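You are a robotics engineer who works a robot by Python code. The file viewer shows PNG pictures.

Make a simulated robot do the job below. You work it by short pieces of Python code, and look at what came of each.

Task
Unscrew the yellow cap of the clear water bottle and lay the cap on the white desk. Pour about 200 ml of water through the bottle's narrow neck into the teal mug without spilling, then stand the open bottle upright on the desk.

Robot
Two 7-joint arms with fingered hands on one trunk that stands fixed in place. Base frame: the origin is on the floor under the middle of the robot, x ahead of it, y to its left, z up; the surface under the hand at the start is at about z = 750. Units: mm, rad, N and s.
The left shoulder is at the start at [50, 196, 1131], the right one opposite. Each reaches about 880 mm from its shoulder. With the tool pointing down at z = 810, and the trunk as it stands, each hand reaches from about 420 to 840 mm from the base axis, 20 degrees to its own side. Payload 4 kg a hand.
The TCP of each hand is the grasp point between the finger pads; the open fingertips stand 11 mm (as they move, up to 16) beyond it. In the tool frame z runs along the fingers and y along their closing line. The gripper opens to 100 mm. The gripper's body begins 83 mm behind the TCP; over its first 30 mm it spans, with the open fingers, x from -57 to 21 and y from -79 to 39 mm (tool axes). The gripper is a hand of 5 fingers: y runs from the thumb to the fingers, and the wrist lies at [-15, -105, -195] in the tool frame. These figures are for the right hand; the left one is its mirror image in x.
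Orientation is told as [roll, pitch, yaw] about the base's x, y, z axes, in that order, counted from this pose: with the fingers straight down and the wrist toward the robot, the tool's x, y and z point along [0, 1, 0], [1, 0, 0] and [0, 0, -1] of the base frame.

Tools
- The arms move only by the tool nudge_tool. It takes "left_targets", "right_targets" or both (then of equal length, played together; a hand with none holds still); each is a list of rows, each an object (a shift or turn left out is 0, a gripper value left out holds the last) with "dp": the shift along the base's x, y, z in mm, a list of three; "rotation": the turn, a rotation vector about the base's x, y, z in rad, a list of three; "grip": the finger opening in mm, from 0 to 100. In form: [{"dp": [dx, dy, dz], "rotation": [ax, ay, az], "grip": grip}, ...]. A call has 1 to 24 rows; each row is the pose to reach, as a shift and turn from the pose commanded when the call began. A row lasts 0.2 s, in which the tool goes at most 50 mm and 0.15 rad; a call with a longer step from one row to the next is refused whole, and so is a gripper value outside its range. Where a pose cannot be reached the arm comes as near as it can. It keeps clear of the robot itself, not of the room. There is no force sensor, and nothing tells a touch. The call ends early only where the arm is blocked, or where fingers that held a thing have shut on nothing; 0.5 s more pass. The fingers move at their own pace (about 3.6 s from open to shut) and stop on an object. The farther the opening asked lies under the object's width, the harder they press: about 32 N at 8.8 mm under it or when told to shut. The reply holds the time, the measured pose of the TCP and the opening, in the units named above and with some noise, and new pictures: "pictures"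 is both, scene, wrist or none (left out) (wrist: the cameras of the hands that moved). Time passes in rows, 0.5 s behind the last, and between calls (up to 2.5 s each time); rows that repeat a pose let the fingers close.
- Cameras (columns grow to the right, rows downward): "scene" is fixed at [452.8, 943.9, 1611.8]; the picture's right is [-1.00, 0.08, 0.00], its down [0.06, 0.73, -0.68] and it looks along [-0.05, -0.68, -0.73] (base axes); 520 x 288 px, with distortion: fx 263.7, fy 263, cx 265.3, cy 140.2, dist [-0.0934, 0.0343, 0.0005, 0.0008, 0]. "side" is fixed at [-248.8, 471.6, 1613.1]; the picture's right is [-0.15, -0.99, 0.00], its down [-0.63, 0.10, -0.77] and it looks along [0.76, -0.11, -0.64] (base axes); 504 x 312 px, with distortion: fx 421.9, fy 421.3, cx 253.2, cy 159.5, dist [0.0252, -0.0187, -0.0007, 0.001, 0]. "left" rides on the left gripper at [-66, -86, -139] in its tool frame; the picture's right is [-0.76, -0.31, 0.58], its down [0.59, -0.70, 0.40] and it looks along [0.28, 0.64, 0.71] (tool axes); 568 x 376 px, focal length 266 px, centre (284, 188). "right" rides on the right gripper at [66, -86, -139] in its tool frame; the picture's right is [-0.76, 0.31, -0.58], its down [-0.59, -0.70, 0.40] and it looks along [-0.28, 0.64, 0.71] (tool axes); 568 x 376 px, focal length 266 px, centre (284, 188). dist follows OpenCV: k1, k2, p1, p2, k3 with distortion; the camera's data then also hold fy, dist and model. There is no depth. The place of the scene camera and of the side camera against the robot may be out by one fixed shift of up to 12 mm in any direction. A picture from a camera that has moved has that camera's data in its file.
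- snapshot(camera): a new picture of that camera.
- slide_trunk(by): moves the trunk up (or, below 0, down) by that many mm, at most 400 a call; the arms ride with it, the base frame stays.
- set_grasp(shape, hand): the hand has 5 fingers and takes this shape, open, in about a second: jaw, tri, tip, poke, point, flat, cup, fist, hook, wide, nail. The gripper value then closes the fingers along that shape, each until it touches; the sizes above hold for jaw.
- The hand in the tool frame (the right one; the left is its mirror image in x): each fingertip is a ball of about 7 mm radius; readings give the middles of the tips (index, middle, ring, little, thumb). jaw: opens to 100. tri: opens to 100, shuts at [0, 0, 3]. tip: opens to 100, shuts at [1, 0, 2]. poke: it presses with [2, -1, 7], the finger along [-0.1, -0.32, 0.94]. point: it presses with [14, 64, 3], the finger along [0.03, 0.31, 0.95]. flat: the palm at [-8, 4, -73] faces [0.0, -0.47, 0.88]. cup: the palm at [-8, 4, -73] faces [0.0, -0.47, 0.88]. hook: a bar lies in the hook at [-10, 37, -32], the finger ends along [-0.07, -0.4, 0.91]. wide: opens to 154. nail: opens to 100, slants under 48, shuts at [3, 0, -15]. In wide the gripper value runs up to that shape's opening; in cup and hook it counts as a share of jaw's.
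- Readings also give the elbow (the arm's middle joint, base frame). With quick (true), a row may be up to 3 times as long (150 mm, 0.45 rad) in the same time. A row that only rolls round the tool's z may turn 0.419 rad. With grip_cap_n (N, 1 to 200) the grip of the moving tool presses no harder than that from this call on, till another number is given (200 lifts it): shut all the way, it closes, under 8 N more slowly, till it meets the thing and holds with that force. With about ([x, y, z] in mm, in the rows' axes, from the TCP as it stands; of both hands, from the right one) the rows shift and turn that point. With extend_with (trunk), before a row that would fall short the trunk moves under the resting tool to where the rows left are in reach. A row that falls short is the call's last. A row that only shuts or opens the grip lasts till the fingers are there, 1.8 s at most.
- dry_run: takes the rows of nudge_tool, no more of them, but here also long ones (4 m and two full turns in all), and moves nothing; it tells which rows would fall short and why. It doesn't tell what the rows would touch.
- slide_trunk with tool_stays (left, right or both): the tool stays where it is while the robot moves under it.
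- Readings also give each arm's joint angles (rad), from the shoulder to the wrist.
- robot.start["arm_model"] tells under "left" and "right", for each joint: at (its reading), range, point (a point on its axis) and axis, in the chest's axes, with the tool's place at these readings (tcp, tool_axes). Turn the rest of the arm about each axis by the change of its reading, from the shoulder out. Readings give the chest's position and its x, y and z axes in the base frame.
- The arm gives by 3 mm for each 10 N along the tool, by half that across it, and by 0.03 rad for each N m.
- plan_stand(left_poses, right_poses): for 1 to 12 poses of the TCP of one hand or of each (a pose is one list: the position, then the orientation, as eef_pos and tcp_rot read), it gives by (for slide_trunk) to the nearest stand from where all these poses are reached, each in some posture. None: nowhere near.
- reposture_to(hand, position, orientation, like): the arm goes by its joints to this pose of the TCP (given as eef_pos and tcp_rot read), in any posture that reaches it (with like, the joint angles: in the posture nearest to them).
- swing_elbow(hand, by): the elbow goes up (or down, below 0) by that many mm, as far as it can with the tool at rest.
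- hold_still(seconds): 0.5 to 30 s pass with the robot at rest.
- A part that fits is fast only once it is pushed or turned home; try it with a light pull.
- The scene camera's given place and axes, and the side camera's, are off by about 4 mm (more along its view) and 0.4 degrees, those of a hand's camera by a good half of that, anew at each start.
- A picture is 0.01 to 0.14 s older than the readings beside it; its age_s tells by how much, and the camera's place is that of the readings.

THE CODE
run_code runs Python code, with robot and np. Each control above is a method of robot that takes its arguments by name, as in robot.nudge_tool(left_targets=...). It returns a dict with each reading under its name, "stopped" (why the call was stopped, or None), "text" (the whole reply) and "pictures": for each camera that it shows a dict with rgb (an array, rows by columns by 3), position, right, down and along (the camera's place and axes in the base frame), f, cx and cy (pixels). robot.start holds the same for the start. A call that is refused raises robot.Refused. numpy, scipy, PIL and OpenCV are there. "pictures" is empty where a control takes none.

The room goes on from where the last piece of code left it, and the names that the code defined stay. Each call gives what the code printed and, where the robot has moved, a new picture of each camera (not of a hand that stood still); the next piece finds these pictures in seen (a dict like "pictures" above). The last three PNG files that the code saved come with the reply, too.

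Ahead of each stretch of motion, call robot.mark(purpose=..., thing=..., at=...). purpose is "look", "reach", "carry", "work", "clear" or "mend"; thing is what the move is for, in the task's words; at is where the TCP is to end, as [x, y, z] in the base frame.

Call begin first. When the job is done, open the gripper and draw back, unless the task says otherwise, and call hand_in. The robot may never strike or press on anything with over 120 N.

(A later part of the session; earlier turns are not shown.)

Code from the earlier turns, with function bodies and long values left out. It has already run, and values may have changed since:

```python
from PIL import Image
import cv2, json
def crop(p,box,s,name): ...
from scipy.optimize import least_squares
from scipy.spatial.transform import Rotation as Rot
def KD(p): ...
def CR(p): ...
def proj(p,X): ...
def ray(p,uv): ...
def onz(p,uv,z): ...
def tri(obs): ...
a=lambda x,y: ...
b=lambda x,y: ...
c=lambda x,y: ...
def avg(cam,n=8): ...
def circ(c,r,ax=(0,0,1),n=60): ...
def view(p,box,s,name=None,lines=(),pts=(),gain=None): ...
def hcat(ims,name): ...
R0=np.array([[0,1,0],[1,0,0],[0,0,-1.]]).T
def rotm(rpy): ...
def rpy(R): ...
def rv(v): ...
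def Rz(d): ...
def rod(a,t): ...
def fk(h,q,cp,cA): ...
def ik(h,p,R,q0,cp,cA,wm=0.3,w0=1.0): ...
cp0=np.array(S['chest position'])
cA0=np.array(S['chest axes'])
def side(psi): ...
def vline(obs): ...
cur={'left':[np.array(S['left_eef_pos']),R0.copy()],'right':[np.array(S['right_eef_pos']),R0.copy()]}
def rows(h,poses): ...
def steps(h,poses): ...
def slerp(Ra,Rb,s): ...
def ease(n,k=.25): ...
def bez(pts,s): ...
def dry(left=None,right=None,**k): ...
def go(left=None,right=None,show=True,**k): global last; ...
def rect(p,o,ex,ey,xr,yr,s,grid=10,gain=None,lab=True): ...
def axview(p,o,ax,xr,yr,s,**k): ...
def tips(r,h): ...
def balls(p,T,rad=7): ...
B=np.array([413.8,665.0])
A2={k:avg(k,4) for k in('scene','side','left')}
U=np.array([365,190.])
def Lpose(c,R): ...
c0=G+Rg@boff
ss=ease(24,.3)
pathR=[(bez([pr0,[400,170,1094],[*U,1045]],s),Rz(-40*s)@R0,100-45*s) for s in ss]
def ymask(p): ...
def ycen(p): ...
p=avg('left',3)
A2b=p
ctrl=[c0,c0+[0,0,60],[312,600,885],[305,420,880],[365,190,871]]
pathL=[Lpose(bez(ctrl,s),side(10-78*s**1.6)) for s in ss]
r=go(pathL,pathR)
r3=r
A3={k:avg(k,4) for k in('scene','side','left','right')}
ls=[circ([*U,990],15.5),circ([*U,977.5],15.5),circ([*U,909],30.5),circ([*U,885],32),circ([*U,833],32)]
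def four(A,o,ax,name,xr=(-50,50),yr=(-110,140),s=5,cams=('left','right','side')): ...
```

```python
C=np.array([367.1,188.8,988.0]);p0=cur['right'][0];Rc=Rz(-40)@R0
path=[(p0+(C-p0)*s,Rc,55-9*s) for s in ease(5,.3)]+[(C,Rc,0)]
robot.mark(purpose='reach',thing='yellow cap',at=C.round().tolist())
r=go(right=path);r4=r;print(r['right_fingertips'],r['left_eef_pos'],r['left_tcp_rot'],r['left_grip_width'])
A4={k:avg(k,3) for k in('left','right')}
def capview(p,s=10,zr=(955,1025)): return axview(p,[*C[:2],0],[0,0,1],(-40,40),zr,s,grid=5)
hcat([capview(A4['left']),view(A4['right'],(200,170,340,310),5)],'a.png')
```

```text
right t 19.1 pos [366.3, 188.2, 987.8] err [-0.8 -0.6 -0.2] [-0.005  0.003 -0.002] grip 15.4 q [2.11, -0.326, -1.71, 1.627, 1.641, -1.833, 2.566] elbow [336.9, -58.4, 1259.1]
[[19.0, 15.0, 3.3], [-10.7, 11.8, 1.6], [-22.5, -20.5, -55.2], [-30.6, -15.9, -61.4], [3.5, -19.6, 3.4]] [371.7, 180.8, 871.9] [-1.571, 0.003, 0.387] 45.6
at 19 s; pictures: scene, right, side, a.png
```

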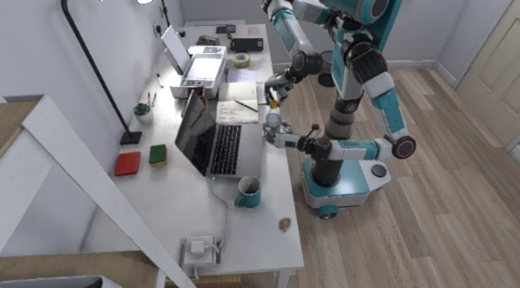

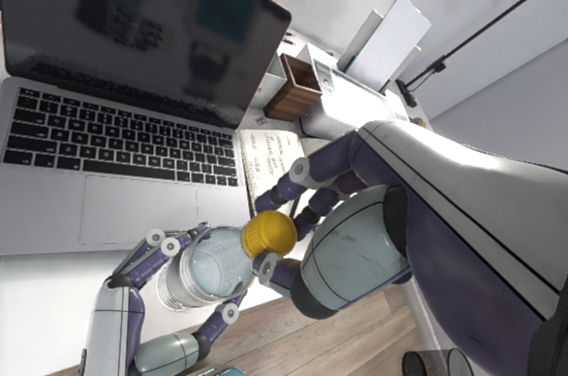

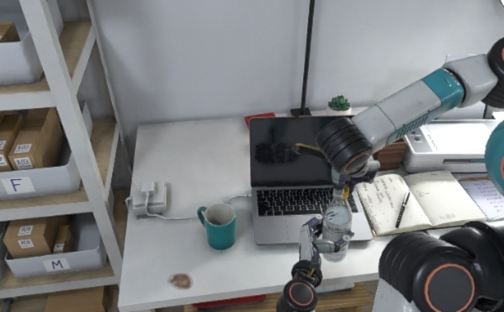

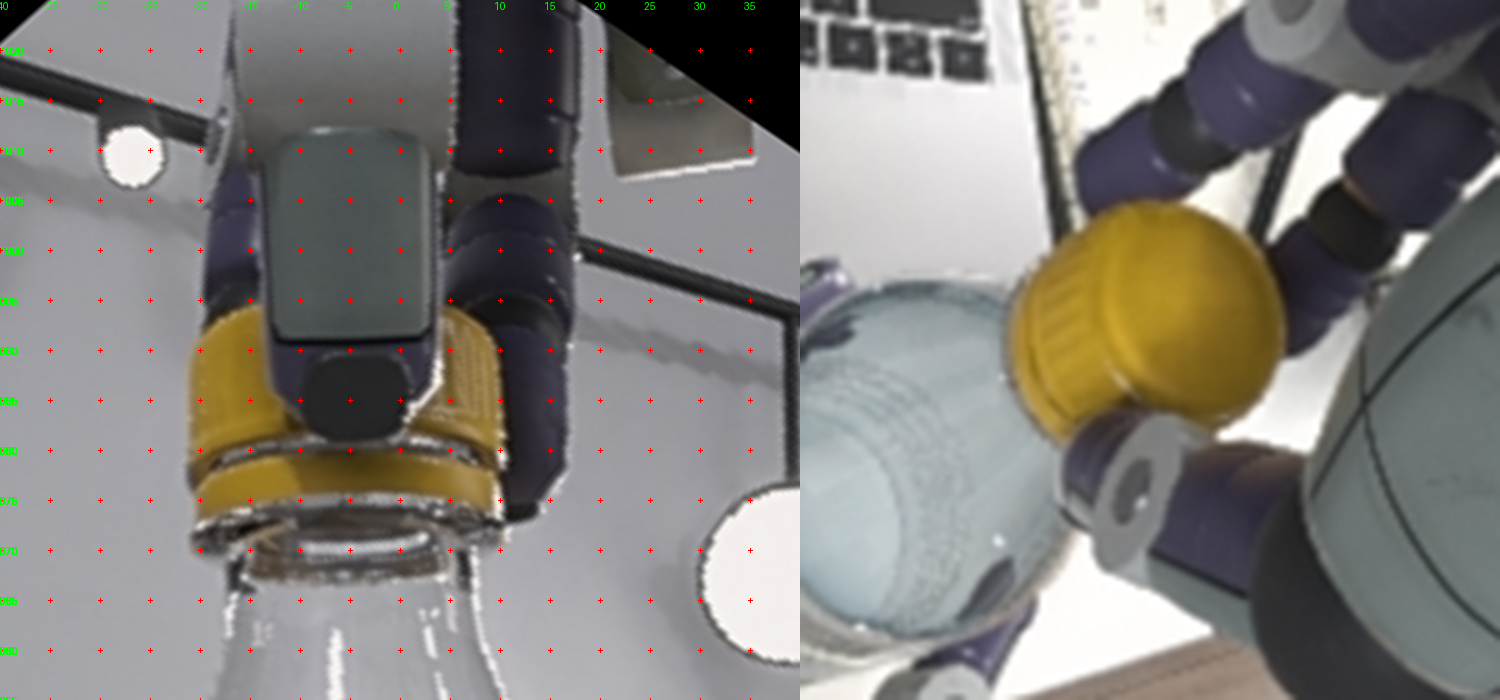

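```python
def capc(r):
    T=np.array(r['right_fingertips'])[[0,1,4],:2];A=2*(T[1:]-T[0]);b_=(T[1:]**2).sum(1)-(T[0]**2).sum();c_=np.linalg.solve(A,b_);return c_,np.linalg.norm(T[0]-c_)
cc,rr=capc(r4);print(cc,rr)
co=np.array([*cc,0]);cs=C+Rc@co
path=[]
for s in ease(11,.2):
    R=Rz(-40+70*s)@R0;c_=cs+(C+[0,0,.6]-cs)*s;path.append((c_-R@co,R))
print(steps('right',path))
robot.mark(purpose='work',thing='yellow cap',at=path[-1][0].round().tolist())
r=go(right=path);r5=r;print(r['right_fingertips'],capc(r),r['left_eef_pos'],r['left_tcp_rot'],r['left_grip_width'],r['left_fingertips'])
A5={k:avg(k,3) for k in('left','right')}
hcat([capview(A5['left']),view(A5['right'],(200,170,340,310),5)],'a.png')
hcat([axview(A[k],[*C[:2],871],[0,0,1],(-50,50),(-110,140),4) for A,k in((A3,'left'),(A4,'left'),(A5,'left'),(A5,'right'))],'b.png')
```

```text
[5.567 0.246] 19.95310283521617
(np.float64(0.8937909491705437), 0.13883300868136725)
right t 21.5 pos [369.8, 183.8, 990.4] err [ 0.1 -0.1  1.8] [ 0.    -0.002 -0.058] grip 0.0 q [1.983, 0.03, -1.628, 2.04, 1.171, -1.395, 1.632] elbow [379.9, -176.5, 1233.3]
STOPPED time: 21.5
left_eef_pos: [371.5, 180.8, 871.2]
left_tcp_rot: [-1.573, 0.0, 0.383]
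left_grip_width: 47.4
left_shape: jaw
left_fingertips: [[-5.6, 34.7, 4.5], [10.6, 33.0, 5.2], [27.1, 36.2, 0.0], [42.3, 44.2, -15.7], [4.3, -32.8, 2.9]]
left_joint angles: [-0.529, 0.298, 0.279, 2.262, 1.81, -0.565, 0.197]
left_elbow: [-116.0, 304.9, 849.4]
right_eef_pos: [369.8, 183.8, 990.4]
right_tcp_rot: [-0.001, -0.002, 0.466]
right_grip_width: 0.0
right_shape: tri
right_fingertips: [[9.2, 10.8, 2.5], [-9.0, 7.2, 4.7], [-23.9, -16.8, -40.3], [-33.3, -16.4, -50.4], [-1.1, -5.3, 2.6]]
right_joint angles: [1.983, 0.03, -1.628, 2.04, 1.171, -1.395, 1.632]
right_elbow: [379.9, -176.5, 1233.3]
right joints allow a turn about the tool's z of: [1.745, -3.491]
trunk travel left (down, up): [-329.0, 418.0]
chest position: [30.7, 0.9, 1132.0]
chest axes: [[0.9949, 0.0001, -0.1009], [-0.0001, 1.0, -0.0002], [0.1009, 0.0002, 0.9949]]
stopped in row 10 (right hand): the held thing left the tool; the commanded pose is now the measured one
[[9.2, 10.8, 2.5], [-9.0, 7.2, 4.7], [-23.9, -16.8, -40.3], [-33.3, -16.4, -50.4], [-1.1, -5.3, 2.6]] (array([0.943, 4.738]), np.float64(10.243462448790899)) [371.5, 180.8, 871.2] [-1.573, 0.0, 0.383] 47.4 [[-5.6, 34.7, 4.5], [10.6, 33.0, 5.2], [27.1, 36.2, 0.0], [42.3, 44.2, -15.7], [4.3, -32.8, 2.9]]
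at 21 s; pictures: scene, right, side, a.png, b.png
```

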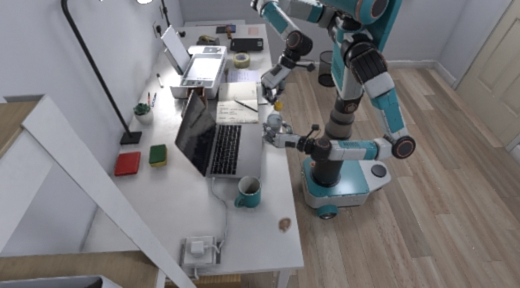

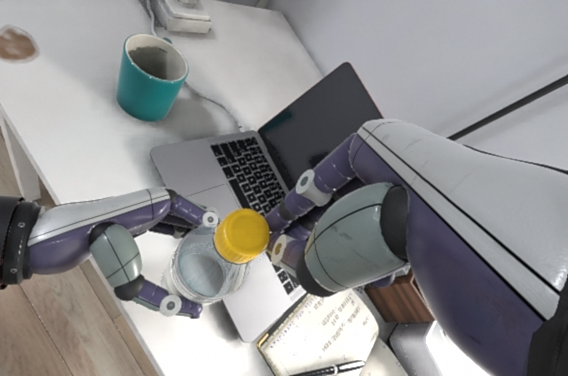

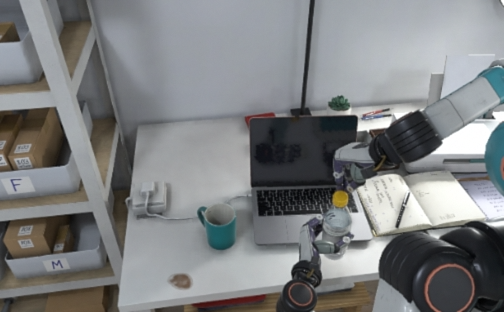

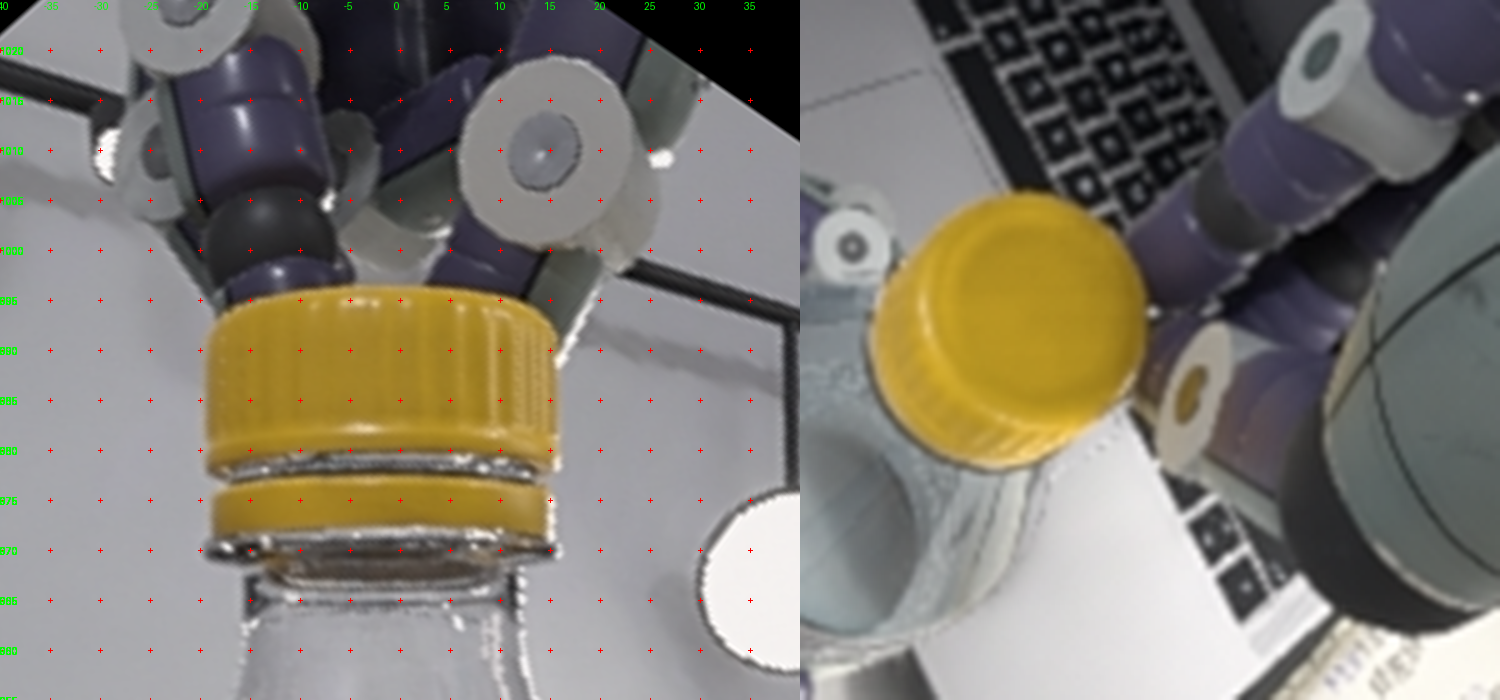

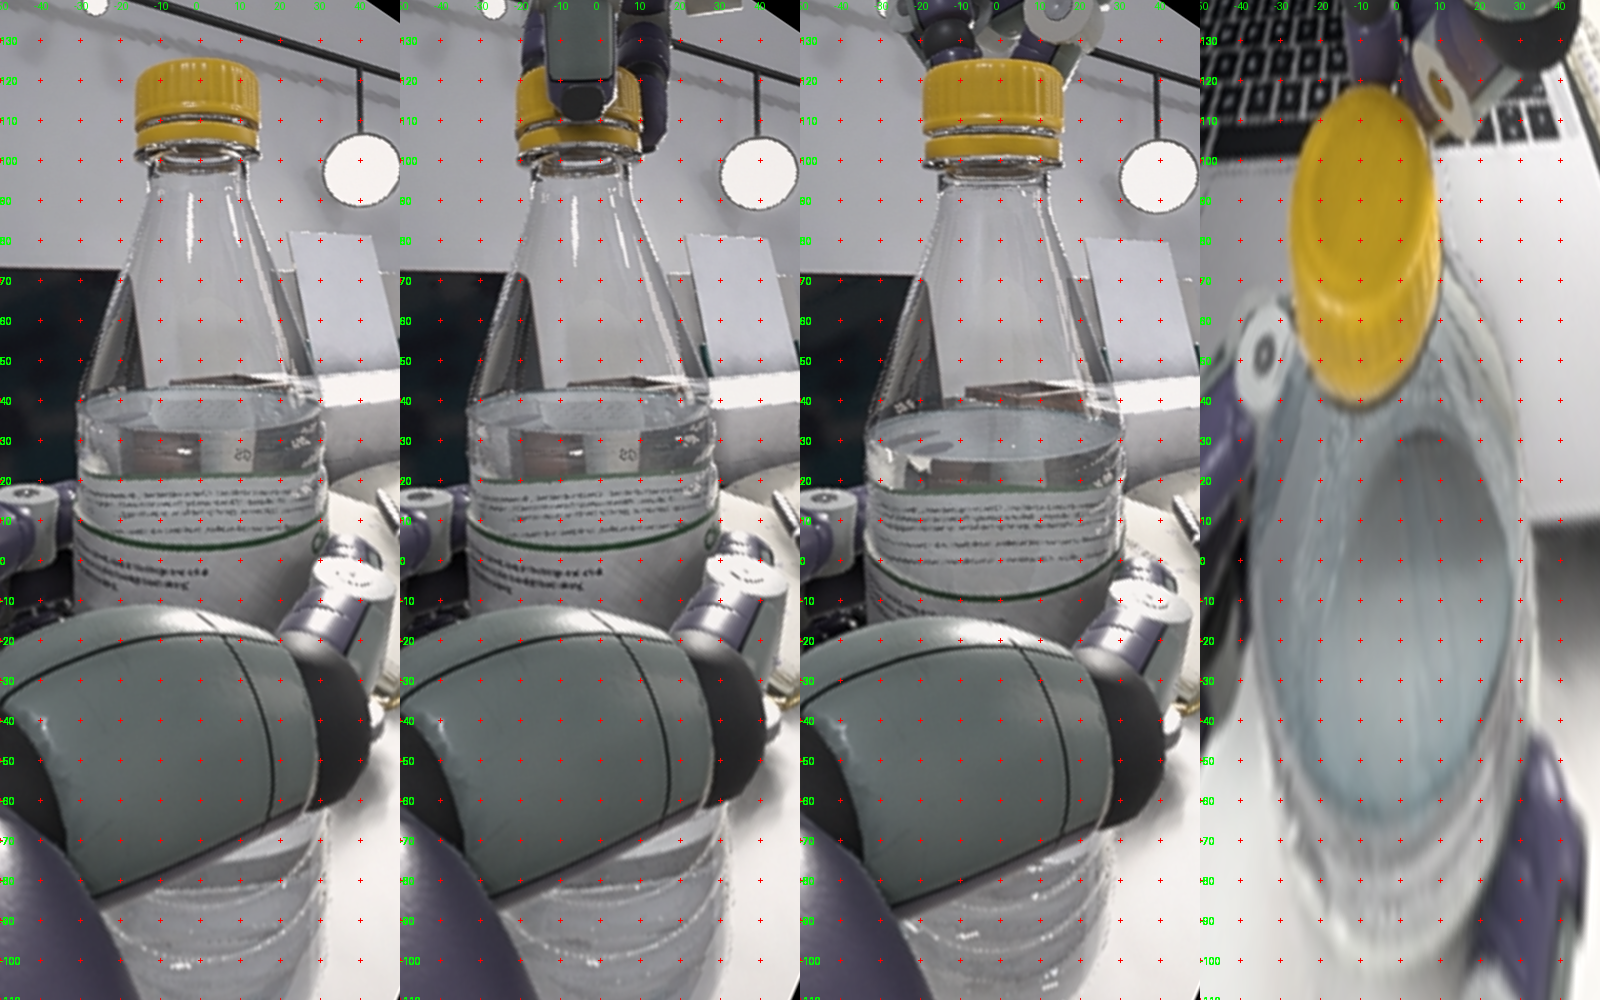

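```python
def yhull(p):
    rgb=cv2.resize(p['rgb'],None,fx=4,fy=4,interpolation=cv2.INTER_CUBIC);h=cv2.cvtColor(rgb,cv2.COLOR_RGB2HSV)
    m=((h[...,0]>17)&(h[...,0]<32)&(h[...,1]>115)&(h[...,2]>60)).astype(np.uint8)
    m2=cv2.morphologyEx(m,cv2.MORPH_CLOSE,np.ones((21,21),np.uint8));n,l,st,ce=cv2.connectedComponentsWithStats(m2);i=1+np.argmax(st[1:,4])
    pts=np.argwhere((l==i)&(m>0))[:,::-1];return (cv2.convexHull(pts.astype(np.int32))[:,0]+.5)/4
def gpts(p,box=(245,170,345,285)):
    f=p['rgb'].astype(float);g=(f[...,1]-.5*(f[...,0]+f[...,2]))/(f[...,1]+10);m=(g>.14)
    pts=np.argwhere(m)[:,::-1]+.5;k=(pts[:,0]>box[0])&(pts[:,0]<box[2])&(pts[:,1]>box[1])&(pts[:,1]<box[3]);return pts[k]
DIRS=np.array([[np.cos(t),np.sin(t)] for t in np.linspace(0,2*np.pi,24,endpoint=False)])
def capmodel(T,ax): return np.vstack([circ(T-h*ax,r_,ax,48) for h,r_ in((0,13.8),(1.8,15.2),(12.8,15.5),(18.6,15.1))])
def axis(x): v=np.array([x[3],x[4],1.]);return v/np.linalg.norm(v)
def fitb(A,x0,cams=('left','right'),hl=105.9,rl=32.0,free=False):
    H={k:(yhull(A[k])@DIRS.T).max(0) for k in cams};g=gpts(A['left'])
    def f(x):
        T=x[:3];ax=axis(x);o=[]
        for k in cams:o.append((proj(A[k],capmodel(T,ax))@DIRS.T).max(0)-H[k])
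        uv=proj(A['left'],circ(T-hl*ax,rl,ax,1500));o.append(np.linalg.norm(g[:,None]-uv[None],axis=2).min(1)*.5)
        return np.concatenate(o)
    s=least_squares(f,x0,loss='soft_l1',f_scale=.5,x_scale=[1,1,1,.01,.01],diff_step=None);return s.x,np.median(np.abs(s.fun))
for n,A,x0,cams in(('A2b',{'left':A2b},[*B,965.5,0,0],('left',)),('A3',A3,[367,189,990,0,0],('left',)),('A3',A3,[367,189,990,0,0],('left','right')),('A5',A5,[353,201,988,-.1,.1],('left',)),('A5',A5,[353,201,988,-.1,.1],('left','right'))):
    x,e=fitb(A,x0,cams);print(n,cams,x,round(e,2),x[:3]-119.5*axis(x))
x5=x;ax5=axis(x5)
four(A5,x5[:3]-119.5*ax5,ax5,'a.png',yr=(-125,135),cams=('left','right'))
def unwrap(p,T,ax,ref,rad,hr,ar=(-180,180),s=4):
    u=ref-ax*(ref@ax);u/=np.linalg.norm(u);v=np.cross(ax,u);th=np.radians(np.arange(ar[0],ar[1],1/s*57.3/rad));hs=np.arange(hr[0],hr[1],1/s)
    X=T-hs[:,None,None]*ax+rad*(np.cos(th)[None,:,None]*u+np.sin(th)[None,:,None]*v);uv=proj(p,X.reshape(-1,3)).reshape(len(hs),len(th),2).astype(np.float32)-.5
    return Image.fromarray(cv2.remap(p['rgb'],uv[...,0],uv[...,1],cv2.INTER_CUBIC))
def vcat(ims,name):
    o=Image.new('RGB',(max(i.width for i in ims),sum(i.height for i in ims)));y=0
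    for i in ims:o.paste(i,(0,y));y+=i.height
    o.save(name)
x3,_=fitb(A3,[367,189,990,0,0],('left',));x5l,_=fitb(A5,x5,('left',));ref=A3['left']['position']-x3[:3]
vcat([unwrap(A['left'],x[:3],axis(x),ref,32,(100,130),(-90,270),7) for A,x in((A3,x3),(A5,x5l))]+[unwrap(A['left'],x[:3],axis(x),ref,15.3,(0,22),(-80,80),16) for A,x in((A3,x3),(A5,x5l))],'b.png')
```

```text
A2b ('left',) [415.449 664.861 966.622  -0.026  -0.027] 0.27 [418.5   668.101 847.205]
A3 ('left',) [368.45  188.78  992.198  -0.027   0.013] 0.24 [371.66  187.192 872.751]
A3 ('left', 'right') [368.422 188.201 992.245  -0.023   0.004] 0.27 [371.173 187.672 872.778]
A5 ('left',) [353.828 199.714 986.927  -0.118   0.075] 0.17 [367.794 190.853 868.577]
A5 ('left', 'right') [354.993 199.067 987.327  -0.087   0.066] 0.3 [365.362 191.177 868.539]
left ex [-0.559 -0.829  0.006] [238.8 277.1 935.4]
right ex [ 0.052 -0.996  0.071] [ 262.1  204.2 1127.5]
at 21 s; pictures: a.png, b.png
```

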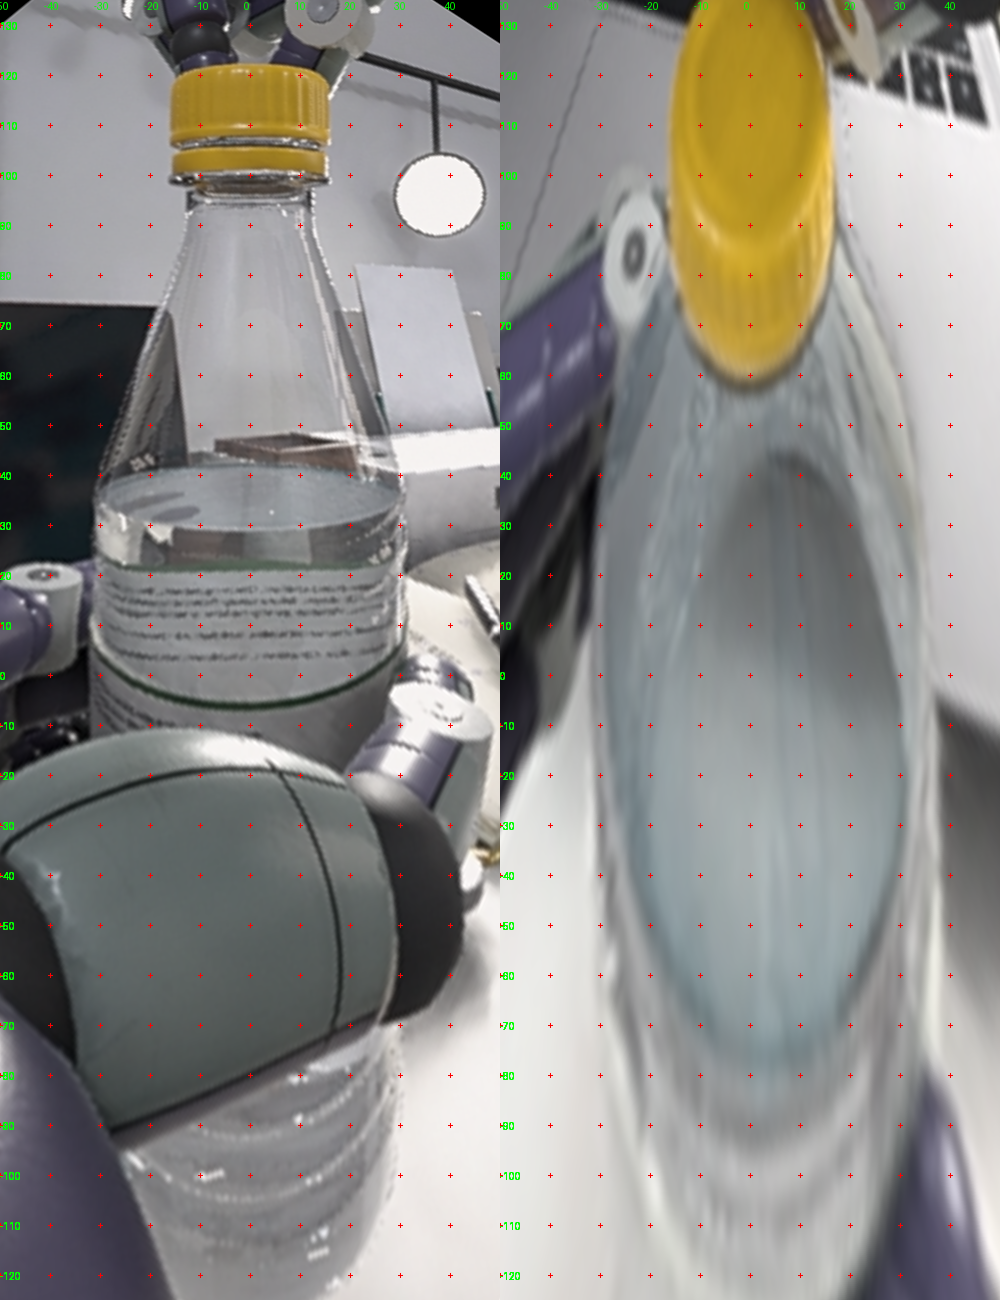

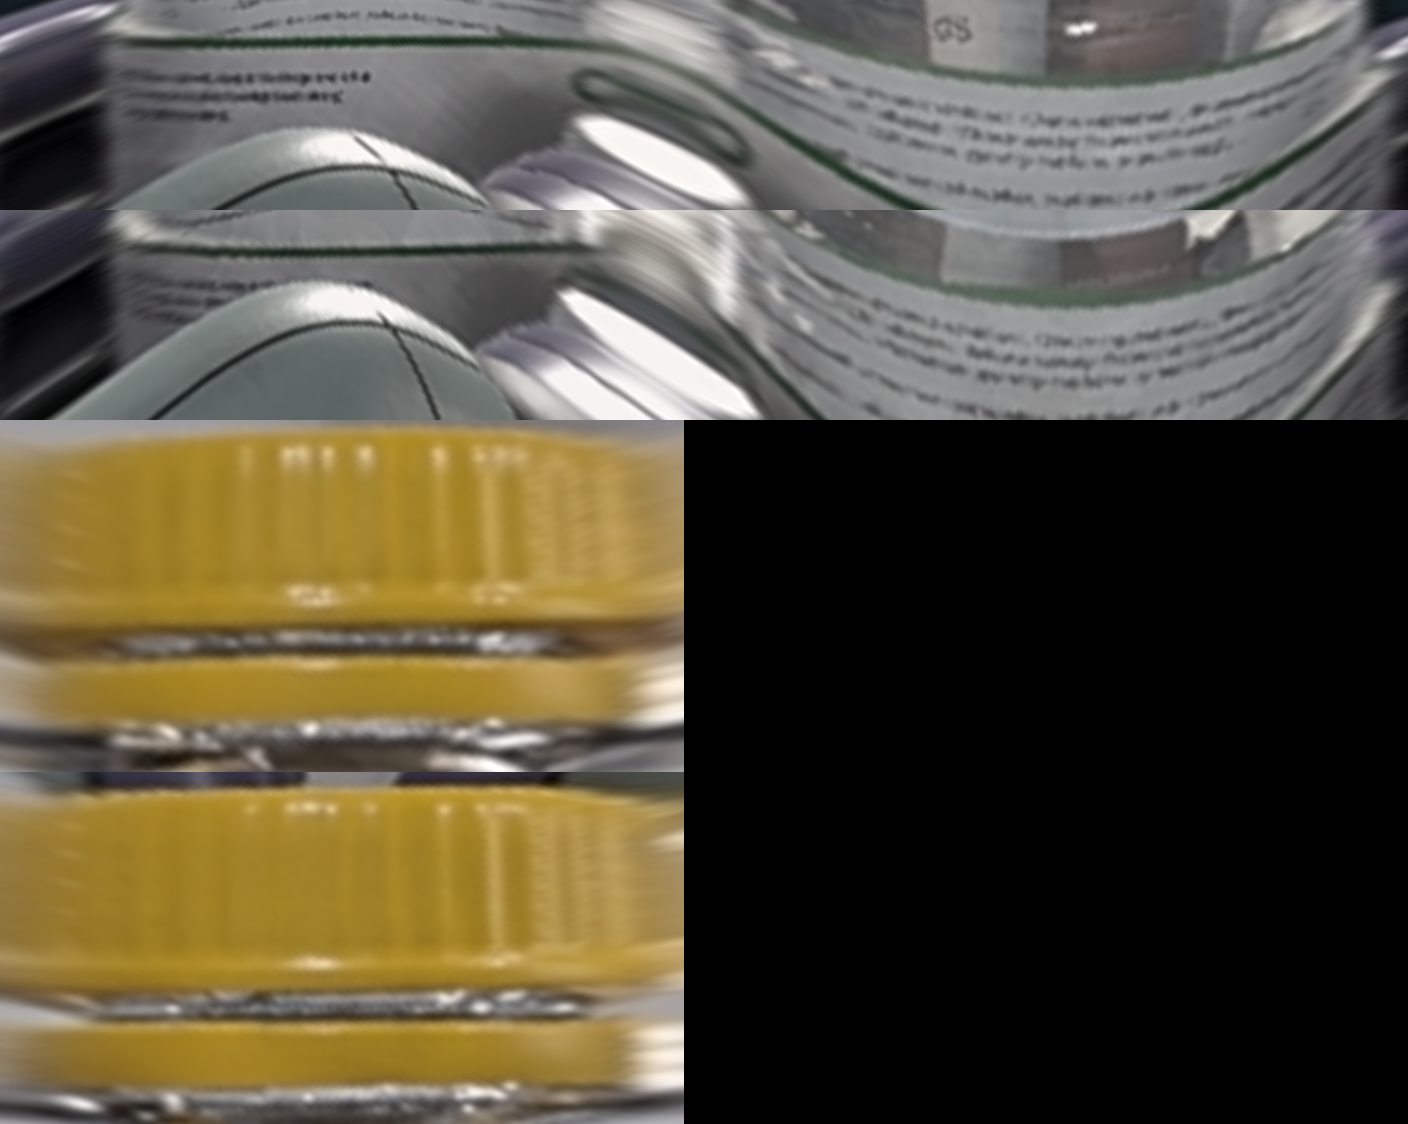

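```python
def sideR(psi):
    z=Rz(psi)@[1,0,0];x=np.array([0,0,1.]);return np.array([x,np.cross(z,x),z]).T
U2=np.array([358,190.]);Cz=959.5
for ps0 in(60,75,90):
    pre=np.array([*U2,Cz])-70*sideR(ps0)[:,2]
    path=[(bez([cur['right'][0],[395,120,1010],pre],s),slerp(cur['right'][1],sideR(ps0),s)) for s in(.25,.5,.75,1)]+[(np.array([*U2,Cz]),sideR(p_)) for p_ in range(ps0,240,15)]
    r=robot.dry_run(right_targets=rows('right',path));print(ps0,Rot.from_matrix(sideR(ps0)@cur['right'][1].T).magnitude(),len(path),r['text'][:250].replace('\n',' | '))
q=np.array(r5['right_joint angles'])
for p,R in path:
    q,e=ik('right',p,R,q,cp0,cA0);pt=fk('right',q,cp0,cA0)[2];print(p.round(),q.round(2),round(e,1),pt[3].round(),pt[5].round())
def gpts(p,box=(245,170,345,266)):
    f=p['rgb'].astype(float);g=(f[...,1]-.5*(f[...,0]+f[...,2]))/(f[...,1]+10);m=(g>.14).astype(np.uint8)
    m[:box[1]]=0;m[box[3]:]=0;m[:,:box[0]]=0;m[:,box[2]:]=0
    return np.argwhere(m)[:,::-1]+.5
for rl in(31,31.5,32):
  for hl in(105,106,107):
    print(rl,hl,fitb({'left':A2b},[*B,965.5,0,0],('left',),hl,rl))
```

```text
60 1.79817724285639 16 right hand would fall short: row 3, 4, 15, 16 (row 3: joint 4 at its end (1 is at the shoulder); short by 21.0 mm and 0.384 rad; no clear posture reaches the last pose from here; with extend_with the robot looks for a place from which the rows are in
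75 1.6980280977601472 15 right hand would fall short: row 3, 4, 14, 15 (row 3: joint 4 at its end (1 is at the shoulder); short by 12.0 mm and 0.227 rad; no clear posture reaches the last pose from here; with extend_with the robot looks for a place from which the rows are in
90 1.6246342461243493 14 right hand would fall short: row 13, 14 (row 13: joint 2, 6 at its end (1 is at the shoulder); short by 1.0 mm and 0.209 rad; no clear posture reaches the last pose from here; with extend_with the robot looks for a place from which the rows are in re
[379. 156. 996.] [ 1.79  0.32 -1.56  2.25  0.92 -1.24  1.84] 0.0 [ 383. -275. 1169.] [ 299.   32. 1162.]
[379. 136. 992.] [ 1.46  0.54 -1.46  2.4   0.59 -1.08  2.02] 0.0 [ 353. -347. 1070.] [ 300.  -35. 1109.]
[373. 124. 980.] [ 0.99  0.65 -1.29  2.45  0.19 -0.86  2.17] 0.0 [ 280. -381.  954.] [ 284.  -73. 1033.]
[358. 120. 960.] [ 0.37  0.56 -1.    2.39 -0.15 -0.53  2.23] 0.0 [ 146. -357.  842.] [253. -75. 944.]
[358. 190. 960.] [ 0.37  0.32 -1.05  2.27 -0.18 -0.61  2.11] 0.0 [ 154. -277.  813.] [253.  -5. 944.]
[358. 190. 960.] [ 0.65  0.46 -1.17  2.18  0.19 -0.38  2.08] 0.0 [ 228. -323.  865.] [307. -26. 944.]
[358. 190. 960.] [ 1.05  0.53 -1.48  2.03  0.43 -0.03  2.14] 0.0 [ 305. -344.  953.] [364. -31. 944.]
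[358. 190. 960.] [ 1.39  0.46 -1.8   1.83  0.43  0.37  2.34] 0.0 [ 357. -320. 1036.] [421. -22. 944.]
[358. 190. 960.] [ 1.54  0.31 -1.95  1.6   0.35  0.73  2.5 ] 0.0 [ 381. -273. 1075.] [474.   1. 944.]
[358. 190. 960.] [ 1.57  0.14 -2.    1.34  0.27  1.08  2.62] 0.0 [ 391. -218. 1084.] [519.  38. 944.]
[358. 190. 960.] [ 1.54 -0.04 -2.    1.02  0.17  1.44  2.71] 0.0 [ 387. -155. 1073.] [553.  85. 944.]
[358. 190. 960.] [ 1.45 -0.28 -1.95  0.6   0.04  1.85  2.77] 0.0 [ 362.  -75. 1050.] [574. 139. 944.]
[358. 190. 960.] [ 1.47 -0.34 -1.98  0.59 -0.    1.98  2.75] 33.6 [ 355.  -54. 1058.] [556. 171. 956.]
[358. 190. 960.] [ 1.56 -0.35 -2.06  0.76 -0.    1.98  2.68] 78.2 [ 359.  -52. 1082.] [523. 197. 970.]
31 105 (array([414.141, 663.504, 965.965,  -0.025,  -0.033]), np.float64(0.2732707163970939))
31 106 (array([415.211, 664.502, 966.457,  -0.019,  -0.03 ]), np.float64(0.27874976704873833))
31 107 (array([416.174, 665.493, 966.934,  -0.018,  -0.026]), np.float64(0.2871840423801473))
31.5 105 (array([414.226, 663.534, 966.051,  -0.027,  -0.04 ]), np.float64(0.2735043080748294))
31.5 106 (array([415.249, 664.508, 966.533,  -0.024,  -0.037]), np.float64(0.27571123764336675))
31.5 107 (array([416.249, 665.491, 967.017,  -0.022,  -0.033]), np.float64(0.283419245110854))
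32 105 (array([414.253, 663.603, 966.138,  -0.034,  -0.043]), np.float64(0.2703387504826874))
32 106 (array([415.247, 664.522, 966.608,  -0.031,  -0.042]), np.float64(0.28023097009906717))
32 107 (array([416.299, 665.525, 967.103,  -0.027,  -0.038]), np.float64(0.27618850472120354))
at 21 s; pictures: scene, side
```

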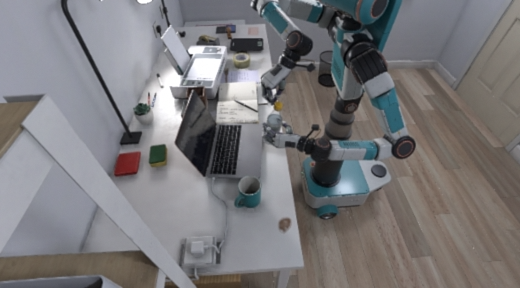

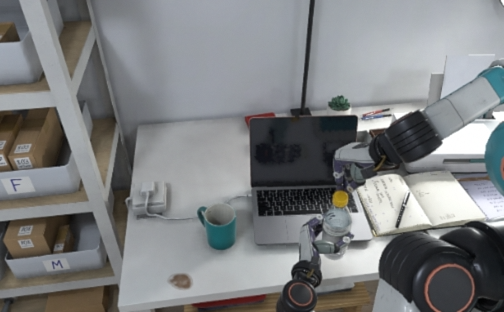

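```python
def align(a,b):
    a=np.array(a,float);a/=np.linalg.norm(a);v=np.cross(a,b);return v/np.linalg.norm(v)*np.arctan2(np.linalg.norm(v),a@b)
axb=np.array([-.085,.08,1]);axb/=np.linalg.norm(axb);Tb=np.array([354.5,199.5,987.]);gb=Tb-119.5*axb
w=align(axb,[0,0,1]);pL,RL=cur['left'];gt=np.array([*U2,966.5-119.5+8])
ss=ease(15,.25)
pathL=[(gb+(gt-gb)*s**2+rv(w*s**2)@(pL-gb),rv(w*s**2)@RL) for s in ss]
Rp=sideR(90);pre=np.array([*U2,Cz+2])-70*Rp[:,2]
pathR=[(bez([cur['right'][0],[395,120,1005],pre],s),slerp(cur['right'][1],Rp,s),0 if s<.2 else 70*s) for s in ss]
print(steps('right',pathR),pathL[-1][0])
d=dry(pathL,pathR)
if 'every row is in reach' in d['text']:
    robot.mark(purpose='mend',thing='yellow cap',at=pre.round().tolist())
    r=go(pathL,pathR)
    if not r['stopped']:
        r=robot.set_grasp(shape='tip',hand='right');r6=r;print(r['right_fingertips'],r['left_fingertips'])
        A6={k:avg(k,3) for k in('left','right')}
        four(A6,[*U2,0],[0,0,1],'a.png',yr=(735,990),cams=('left','right'))
```

```text
(np.float64(9.37293365252709), 0.14441193298883123) [365.021 180.571 856.361]
every row is in reach
left fingertips at the last pose, as now bent (base frame): [[397.0, 189.0, 861.0], [395.0, 189.0, 845.0], [395.0, 196.0, 829.0], [395.0, 215.0, 814.0], [334.0, 166.0, 855.0]]
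right fingertips at the last pose, as now bent (base frame): [[367.0, 123.0, 970.0], [364.0, 124.0, 952.0], [340.0, 79.0, 937.0], [341.0, 70.0, 928.0], [352.0, 122.0, 960.0]]
left t 25.0 pos [363.8, 181.0, 856.3] err [-1.2  0.4 -0.1] [-0.005 -0.008 -0.001] grip 50.5 q [-0.576, 0.382, 0.262, 2.302, 1.648, -0.506, 0.356] elbow [-126.8, 330.3, 865.3]
right t 25.0 pos [356.3, 120.4, 960.3] err [-1.7  0.4 -1.2] [-0.002  0.    -0.002] grip 52.6 q [0.595, 0.651, -1.227, 2.395, -0.414, -0.599, 2.615] elbow [194.4, -380.0, 879.2]
[[1.1, 55.2, -0.3], [-8.4, -8.4, -26.7], [-22.4, -16.5, -41.6], [-32.2, -16.5, -48.6], [0.2, -58.1, 2.9]] [[-5.6, 34.7, 4.5], [10.9, 31.0, 3.9], [28.3, 33.7, 0.8], [42.8, 52.5, -19.6], [-0.2, -33.6, 2.7]]
left ex [-0.56  -0.829  0.   ] [238.6 270.7 939.1]
right ex [ 0.922 -0.386  0.   ] [ 270.6  -18.8 1026.1]
at 26 s; pictures: scene, right, left, side, a.png
```

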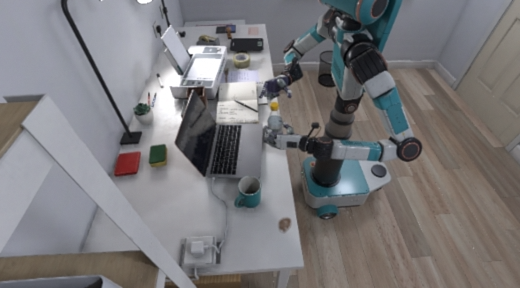

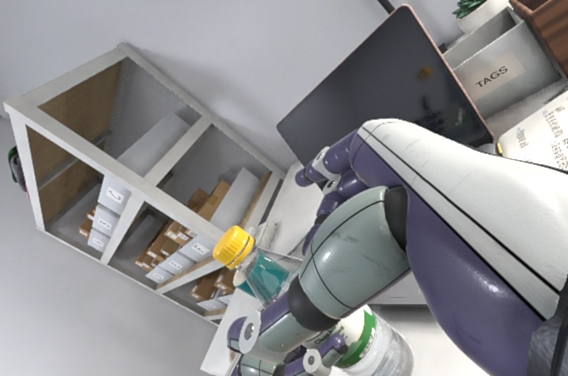

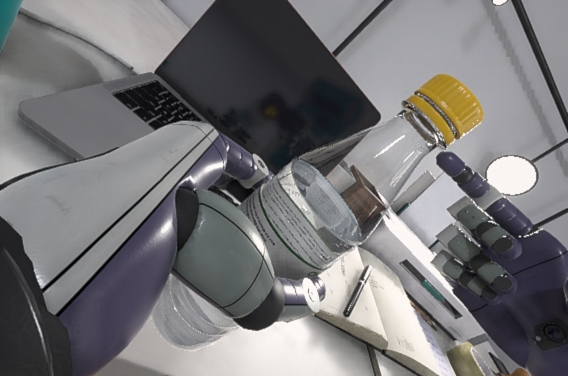

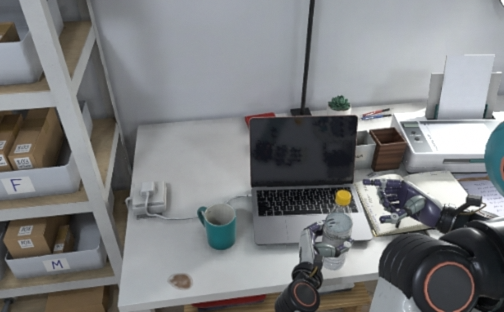

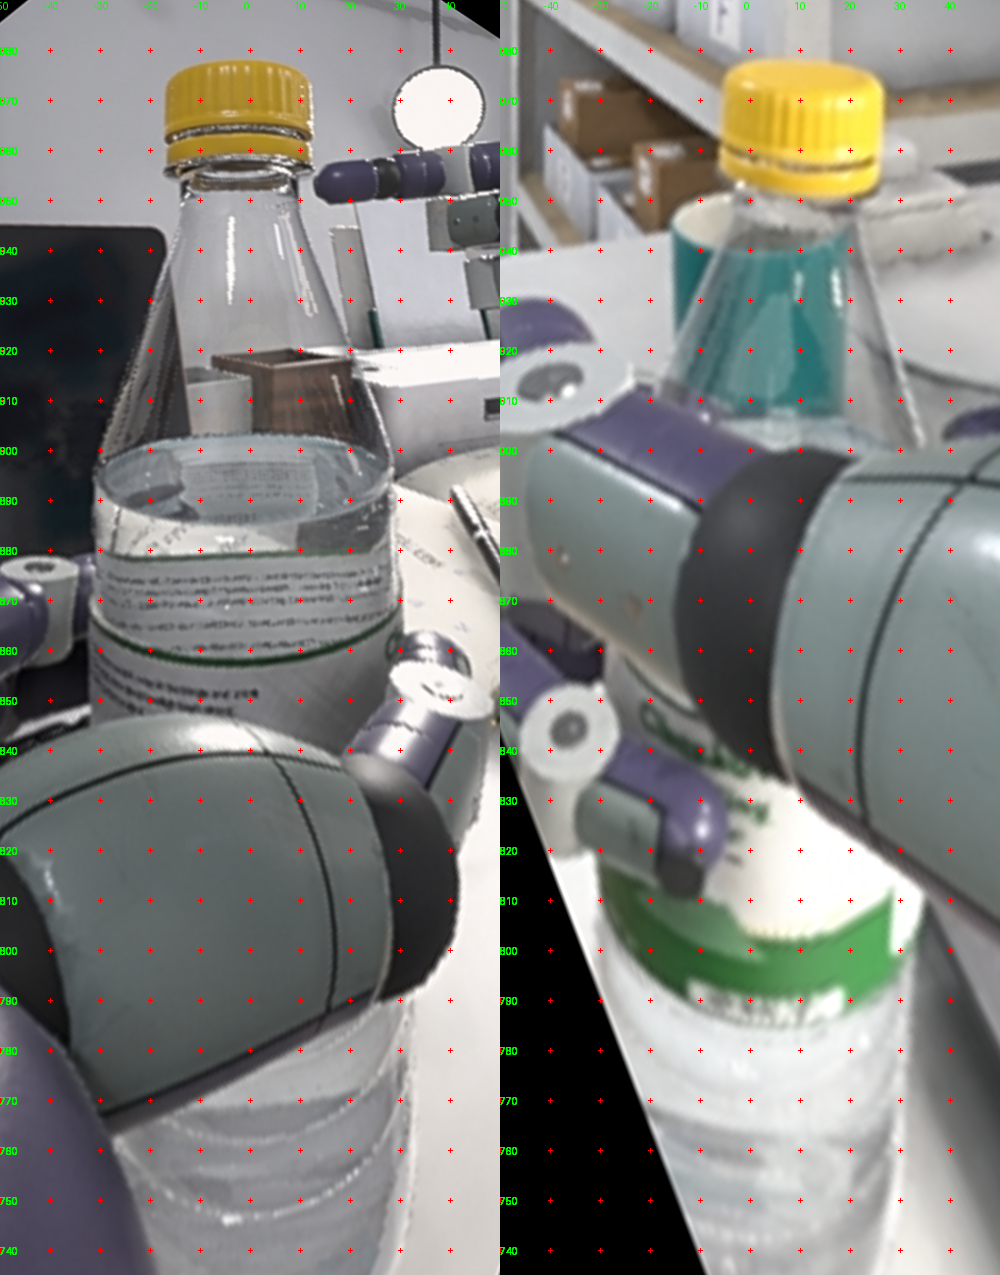

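```python
x6,e=fitb(A6,[366,186,976,.04,-.01],('left',),106,31.3);print(x6,e)
axb=np.array([.043,-.0135,1]);axb/=np.linalg.norm(axb)
dxy=np.linalg.solve([[.922,-.386],[-.56,-.829]],[10.3,-2.3*154/144]);Tb=np.array([*(U2+dxy),x6[2]]);print(Tb)
gb=Tb-119.5*axb;w=align(axb,[0,0,1]);pL,RL=cur['left'];gt=np.array([*gb[:2],966.5-119.5-2.5]);print(gb,gt)
U3=gt[:2].copy()
ss=ease(9,.3)
pathL=[(gb+(gt-gb)*s+rv(w*min(1,1.5*s))@(pL-gb),rv(w*min(1,1.5*s))@RL) for s in ss]
p0=cur['right'][0];p1=np.array([*U3,Cz])-26*Rp[:,2]
pathR=[(p0+(p1-p0)*s,Rp,52) for s in ss]
robot.mark(purpose='mend',thing='clear water bottle',at=pathL[-1][0].round().tolist())
r=go(pathL,pathR);r7=r;print(r['right_fingertips'],r['left_fingertips'])
A7={k:avg(k,3) for k in('left','right','side')}
four(A7,[*U3,0],[0,0,1],'a.png',yr=(725,990),cams=('left','right'))
hcat([view(A7['left'],(370,40,568,260),4,lines=balls(A7['left'],tips(r,'right'),6)),view(A7['right'],(190,140,370,360),4,lines=balls(A7['right'],tips(r,'right'),6))],'b.png')
print(fitb(A7,[*U3,966,0,0],('left',),106,31.3),fitb(A7,[*U3,966,0,0],('left','right'),106,31.3))
```

```text
[368.21  186.157 976.586   0.045  -0.027] 0.23780625894577942
[367.677 186.43  976.586]
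[362.544 188.042 857.207] [362.544 188.042 844.5  ]
left t 28.4 pos [363.3, 180.9, 847.0] err [-1.8  0.3  3.1] [ 0.001 -0.009  0.   ] grip 49.3 q [-0.559, 0.318, 0.264, 2.248, 1.756, -0.548, 0.182] elbow [-124.5, 312.1, 857.8]
right t 28.4 pos [361.4, 160.3, 957.1] err [-1.1 -1.7 -2.4] [-0.002  0.     0.   ] grip 54.1 q [0.628, 0.51, -1.269, 2.314, -0.414, -0.656, 2.58] elbow [214.4, -338.9, 863.7]
[[0.1, 33.4, 4.2], [-9.0, -12.0, -32.0], [-23.9, -17.3, -40.3], [-34.0, -15.6, -48.7], [0.2, -33.8, 2.7]] [[-5.6, 34.7, 4.5], [10.9, 31.0, 3.9], [26.8, 33.4, -0.3], [42.8, 52.5, -19.6], [0.2, -32.6, 2.9]]
left ex [-0.545 -0.839  0.   ] [234.3 271.3 921.9]
right ex [ 0.886 -0.463  0.   ] [ 276.    22.3 1025.1]
(array([362.606, 187.212, 966.33 ,   0.003,  -0.016]), np.float64(0.23618403735244034)) (array([363.624, 186.377, 966.394,   0.027,  -0.038]), np.float64(0.27166854177759236))
at 28 s; pictures: scene, right, left, side, a.png, b.png
```

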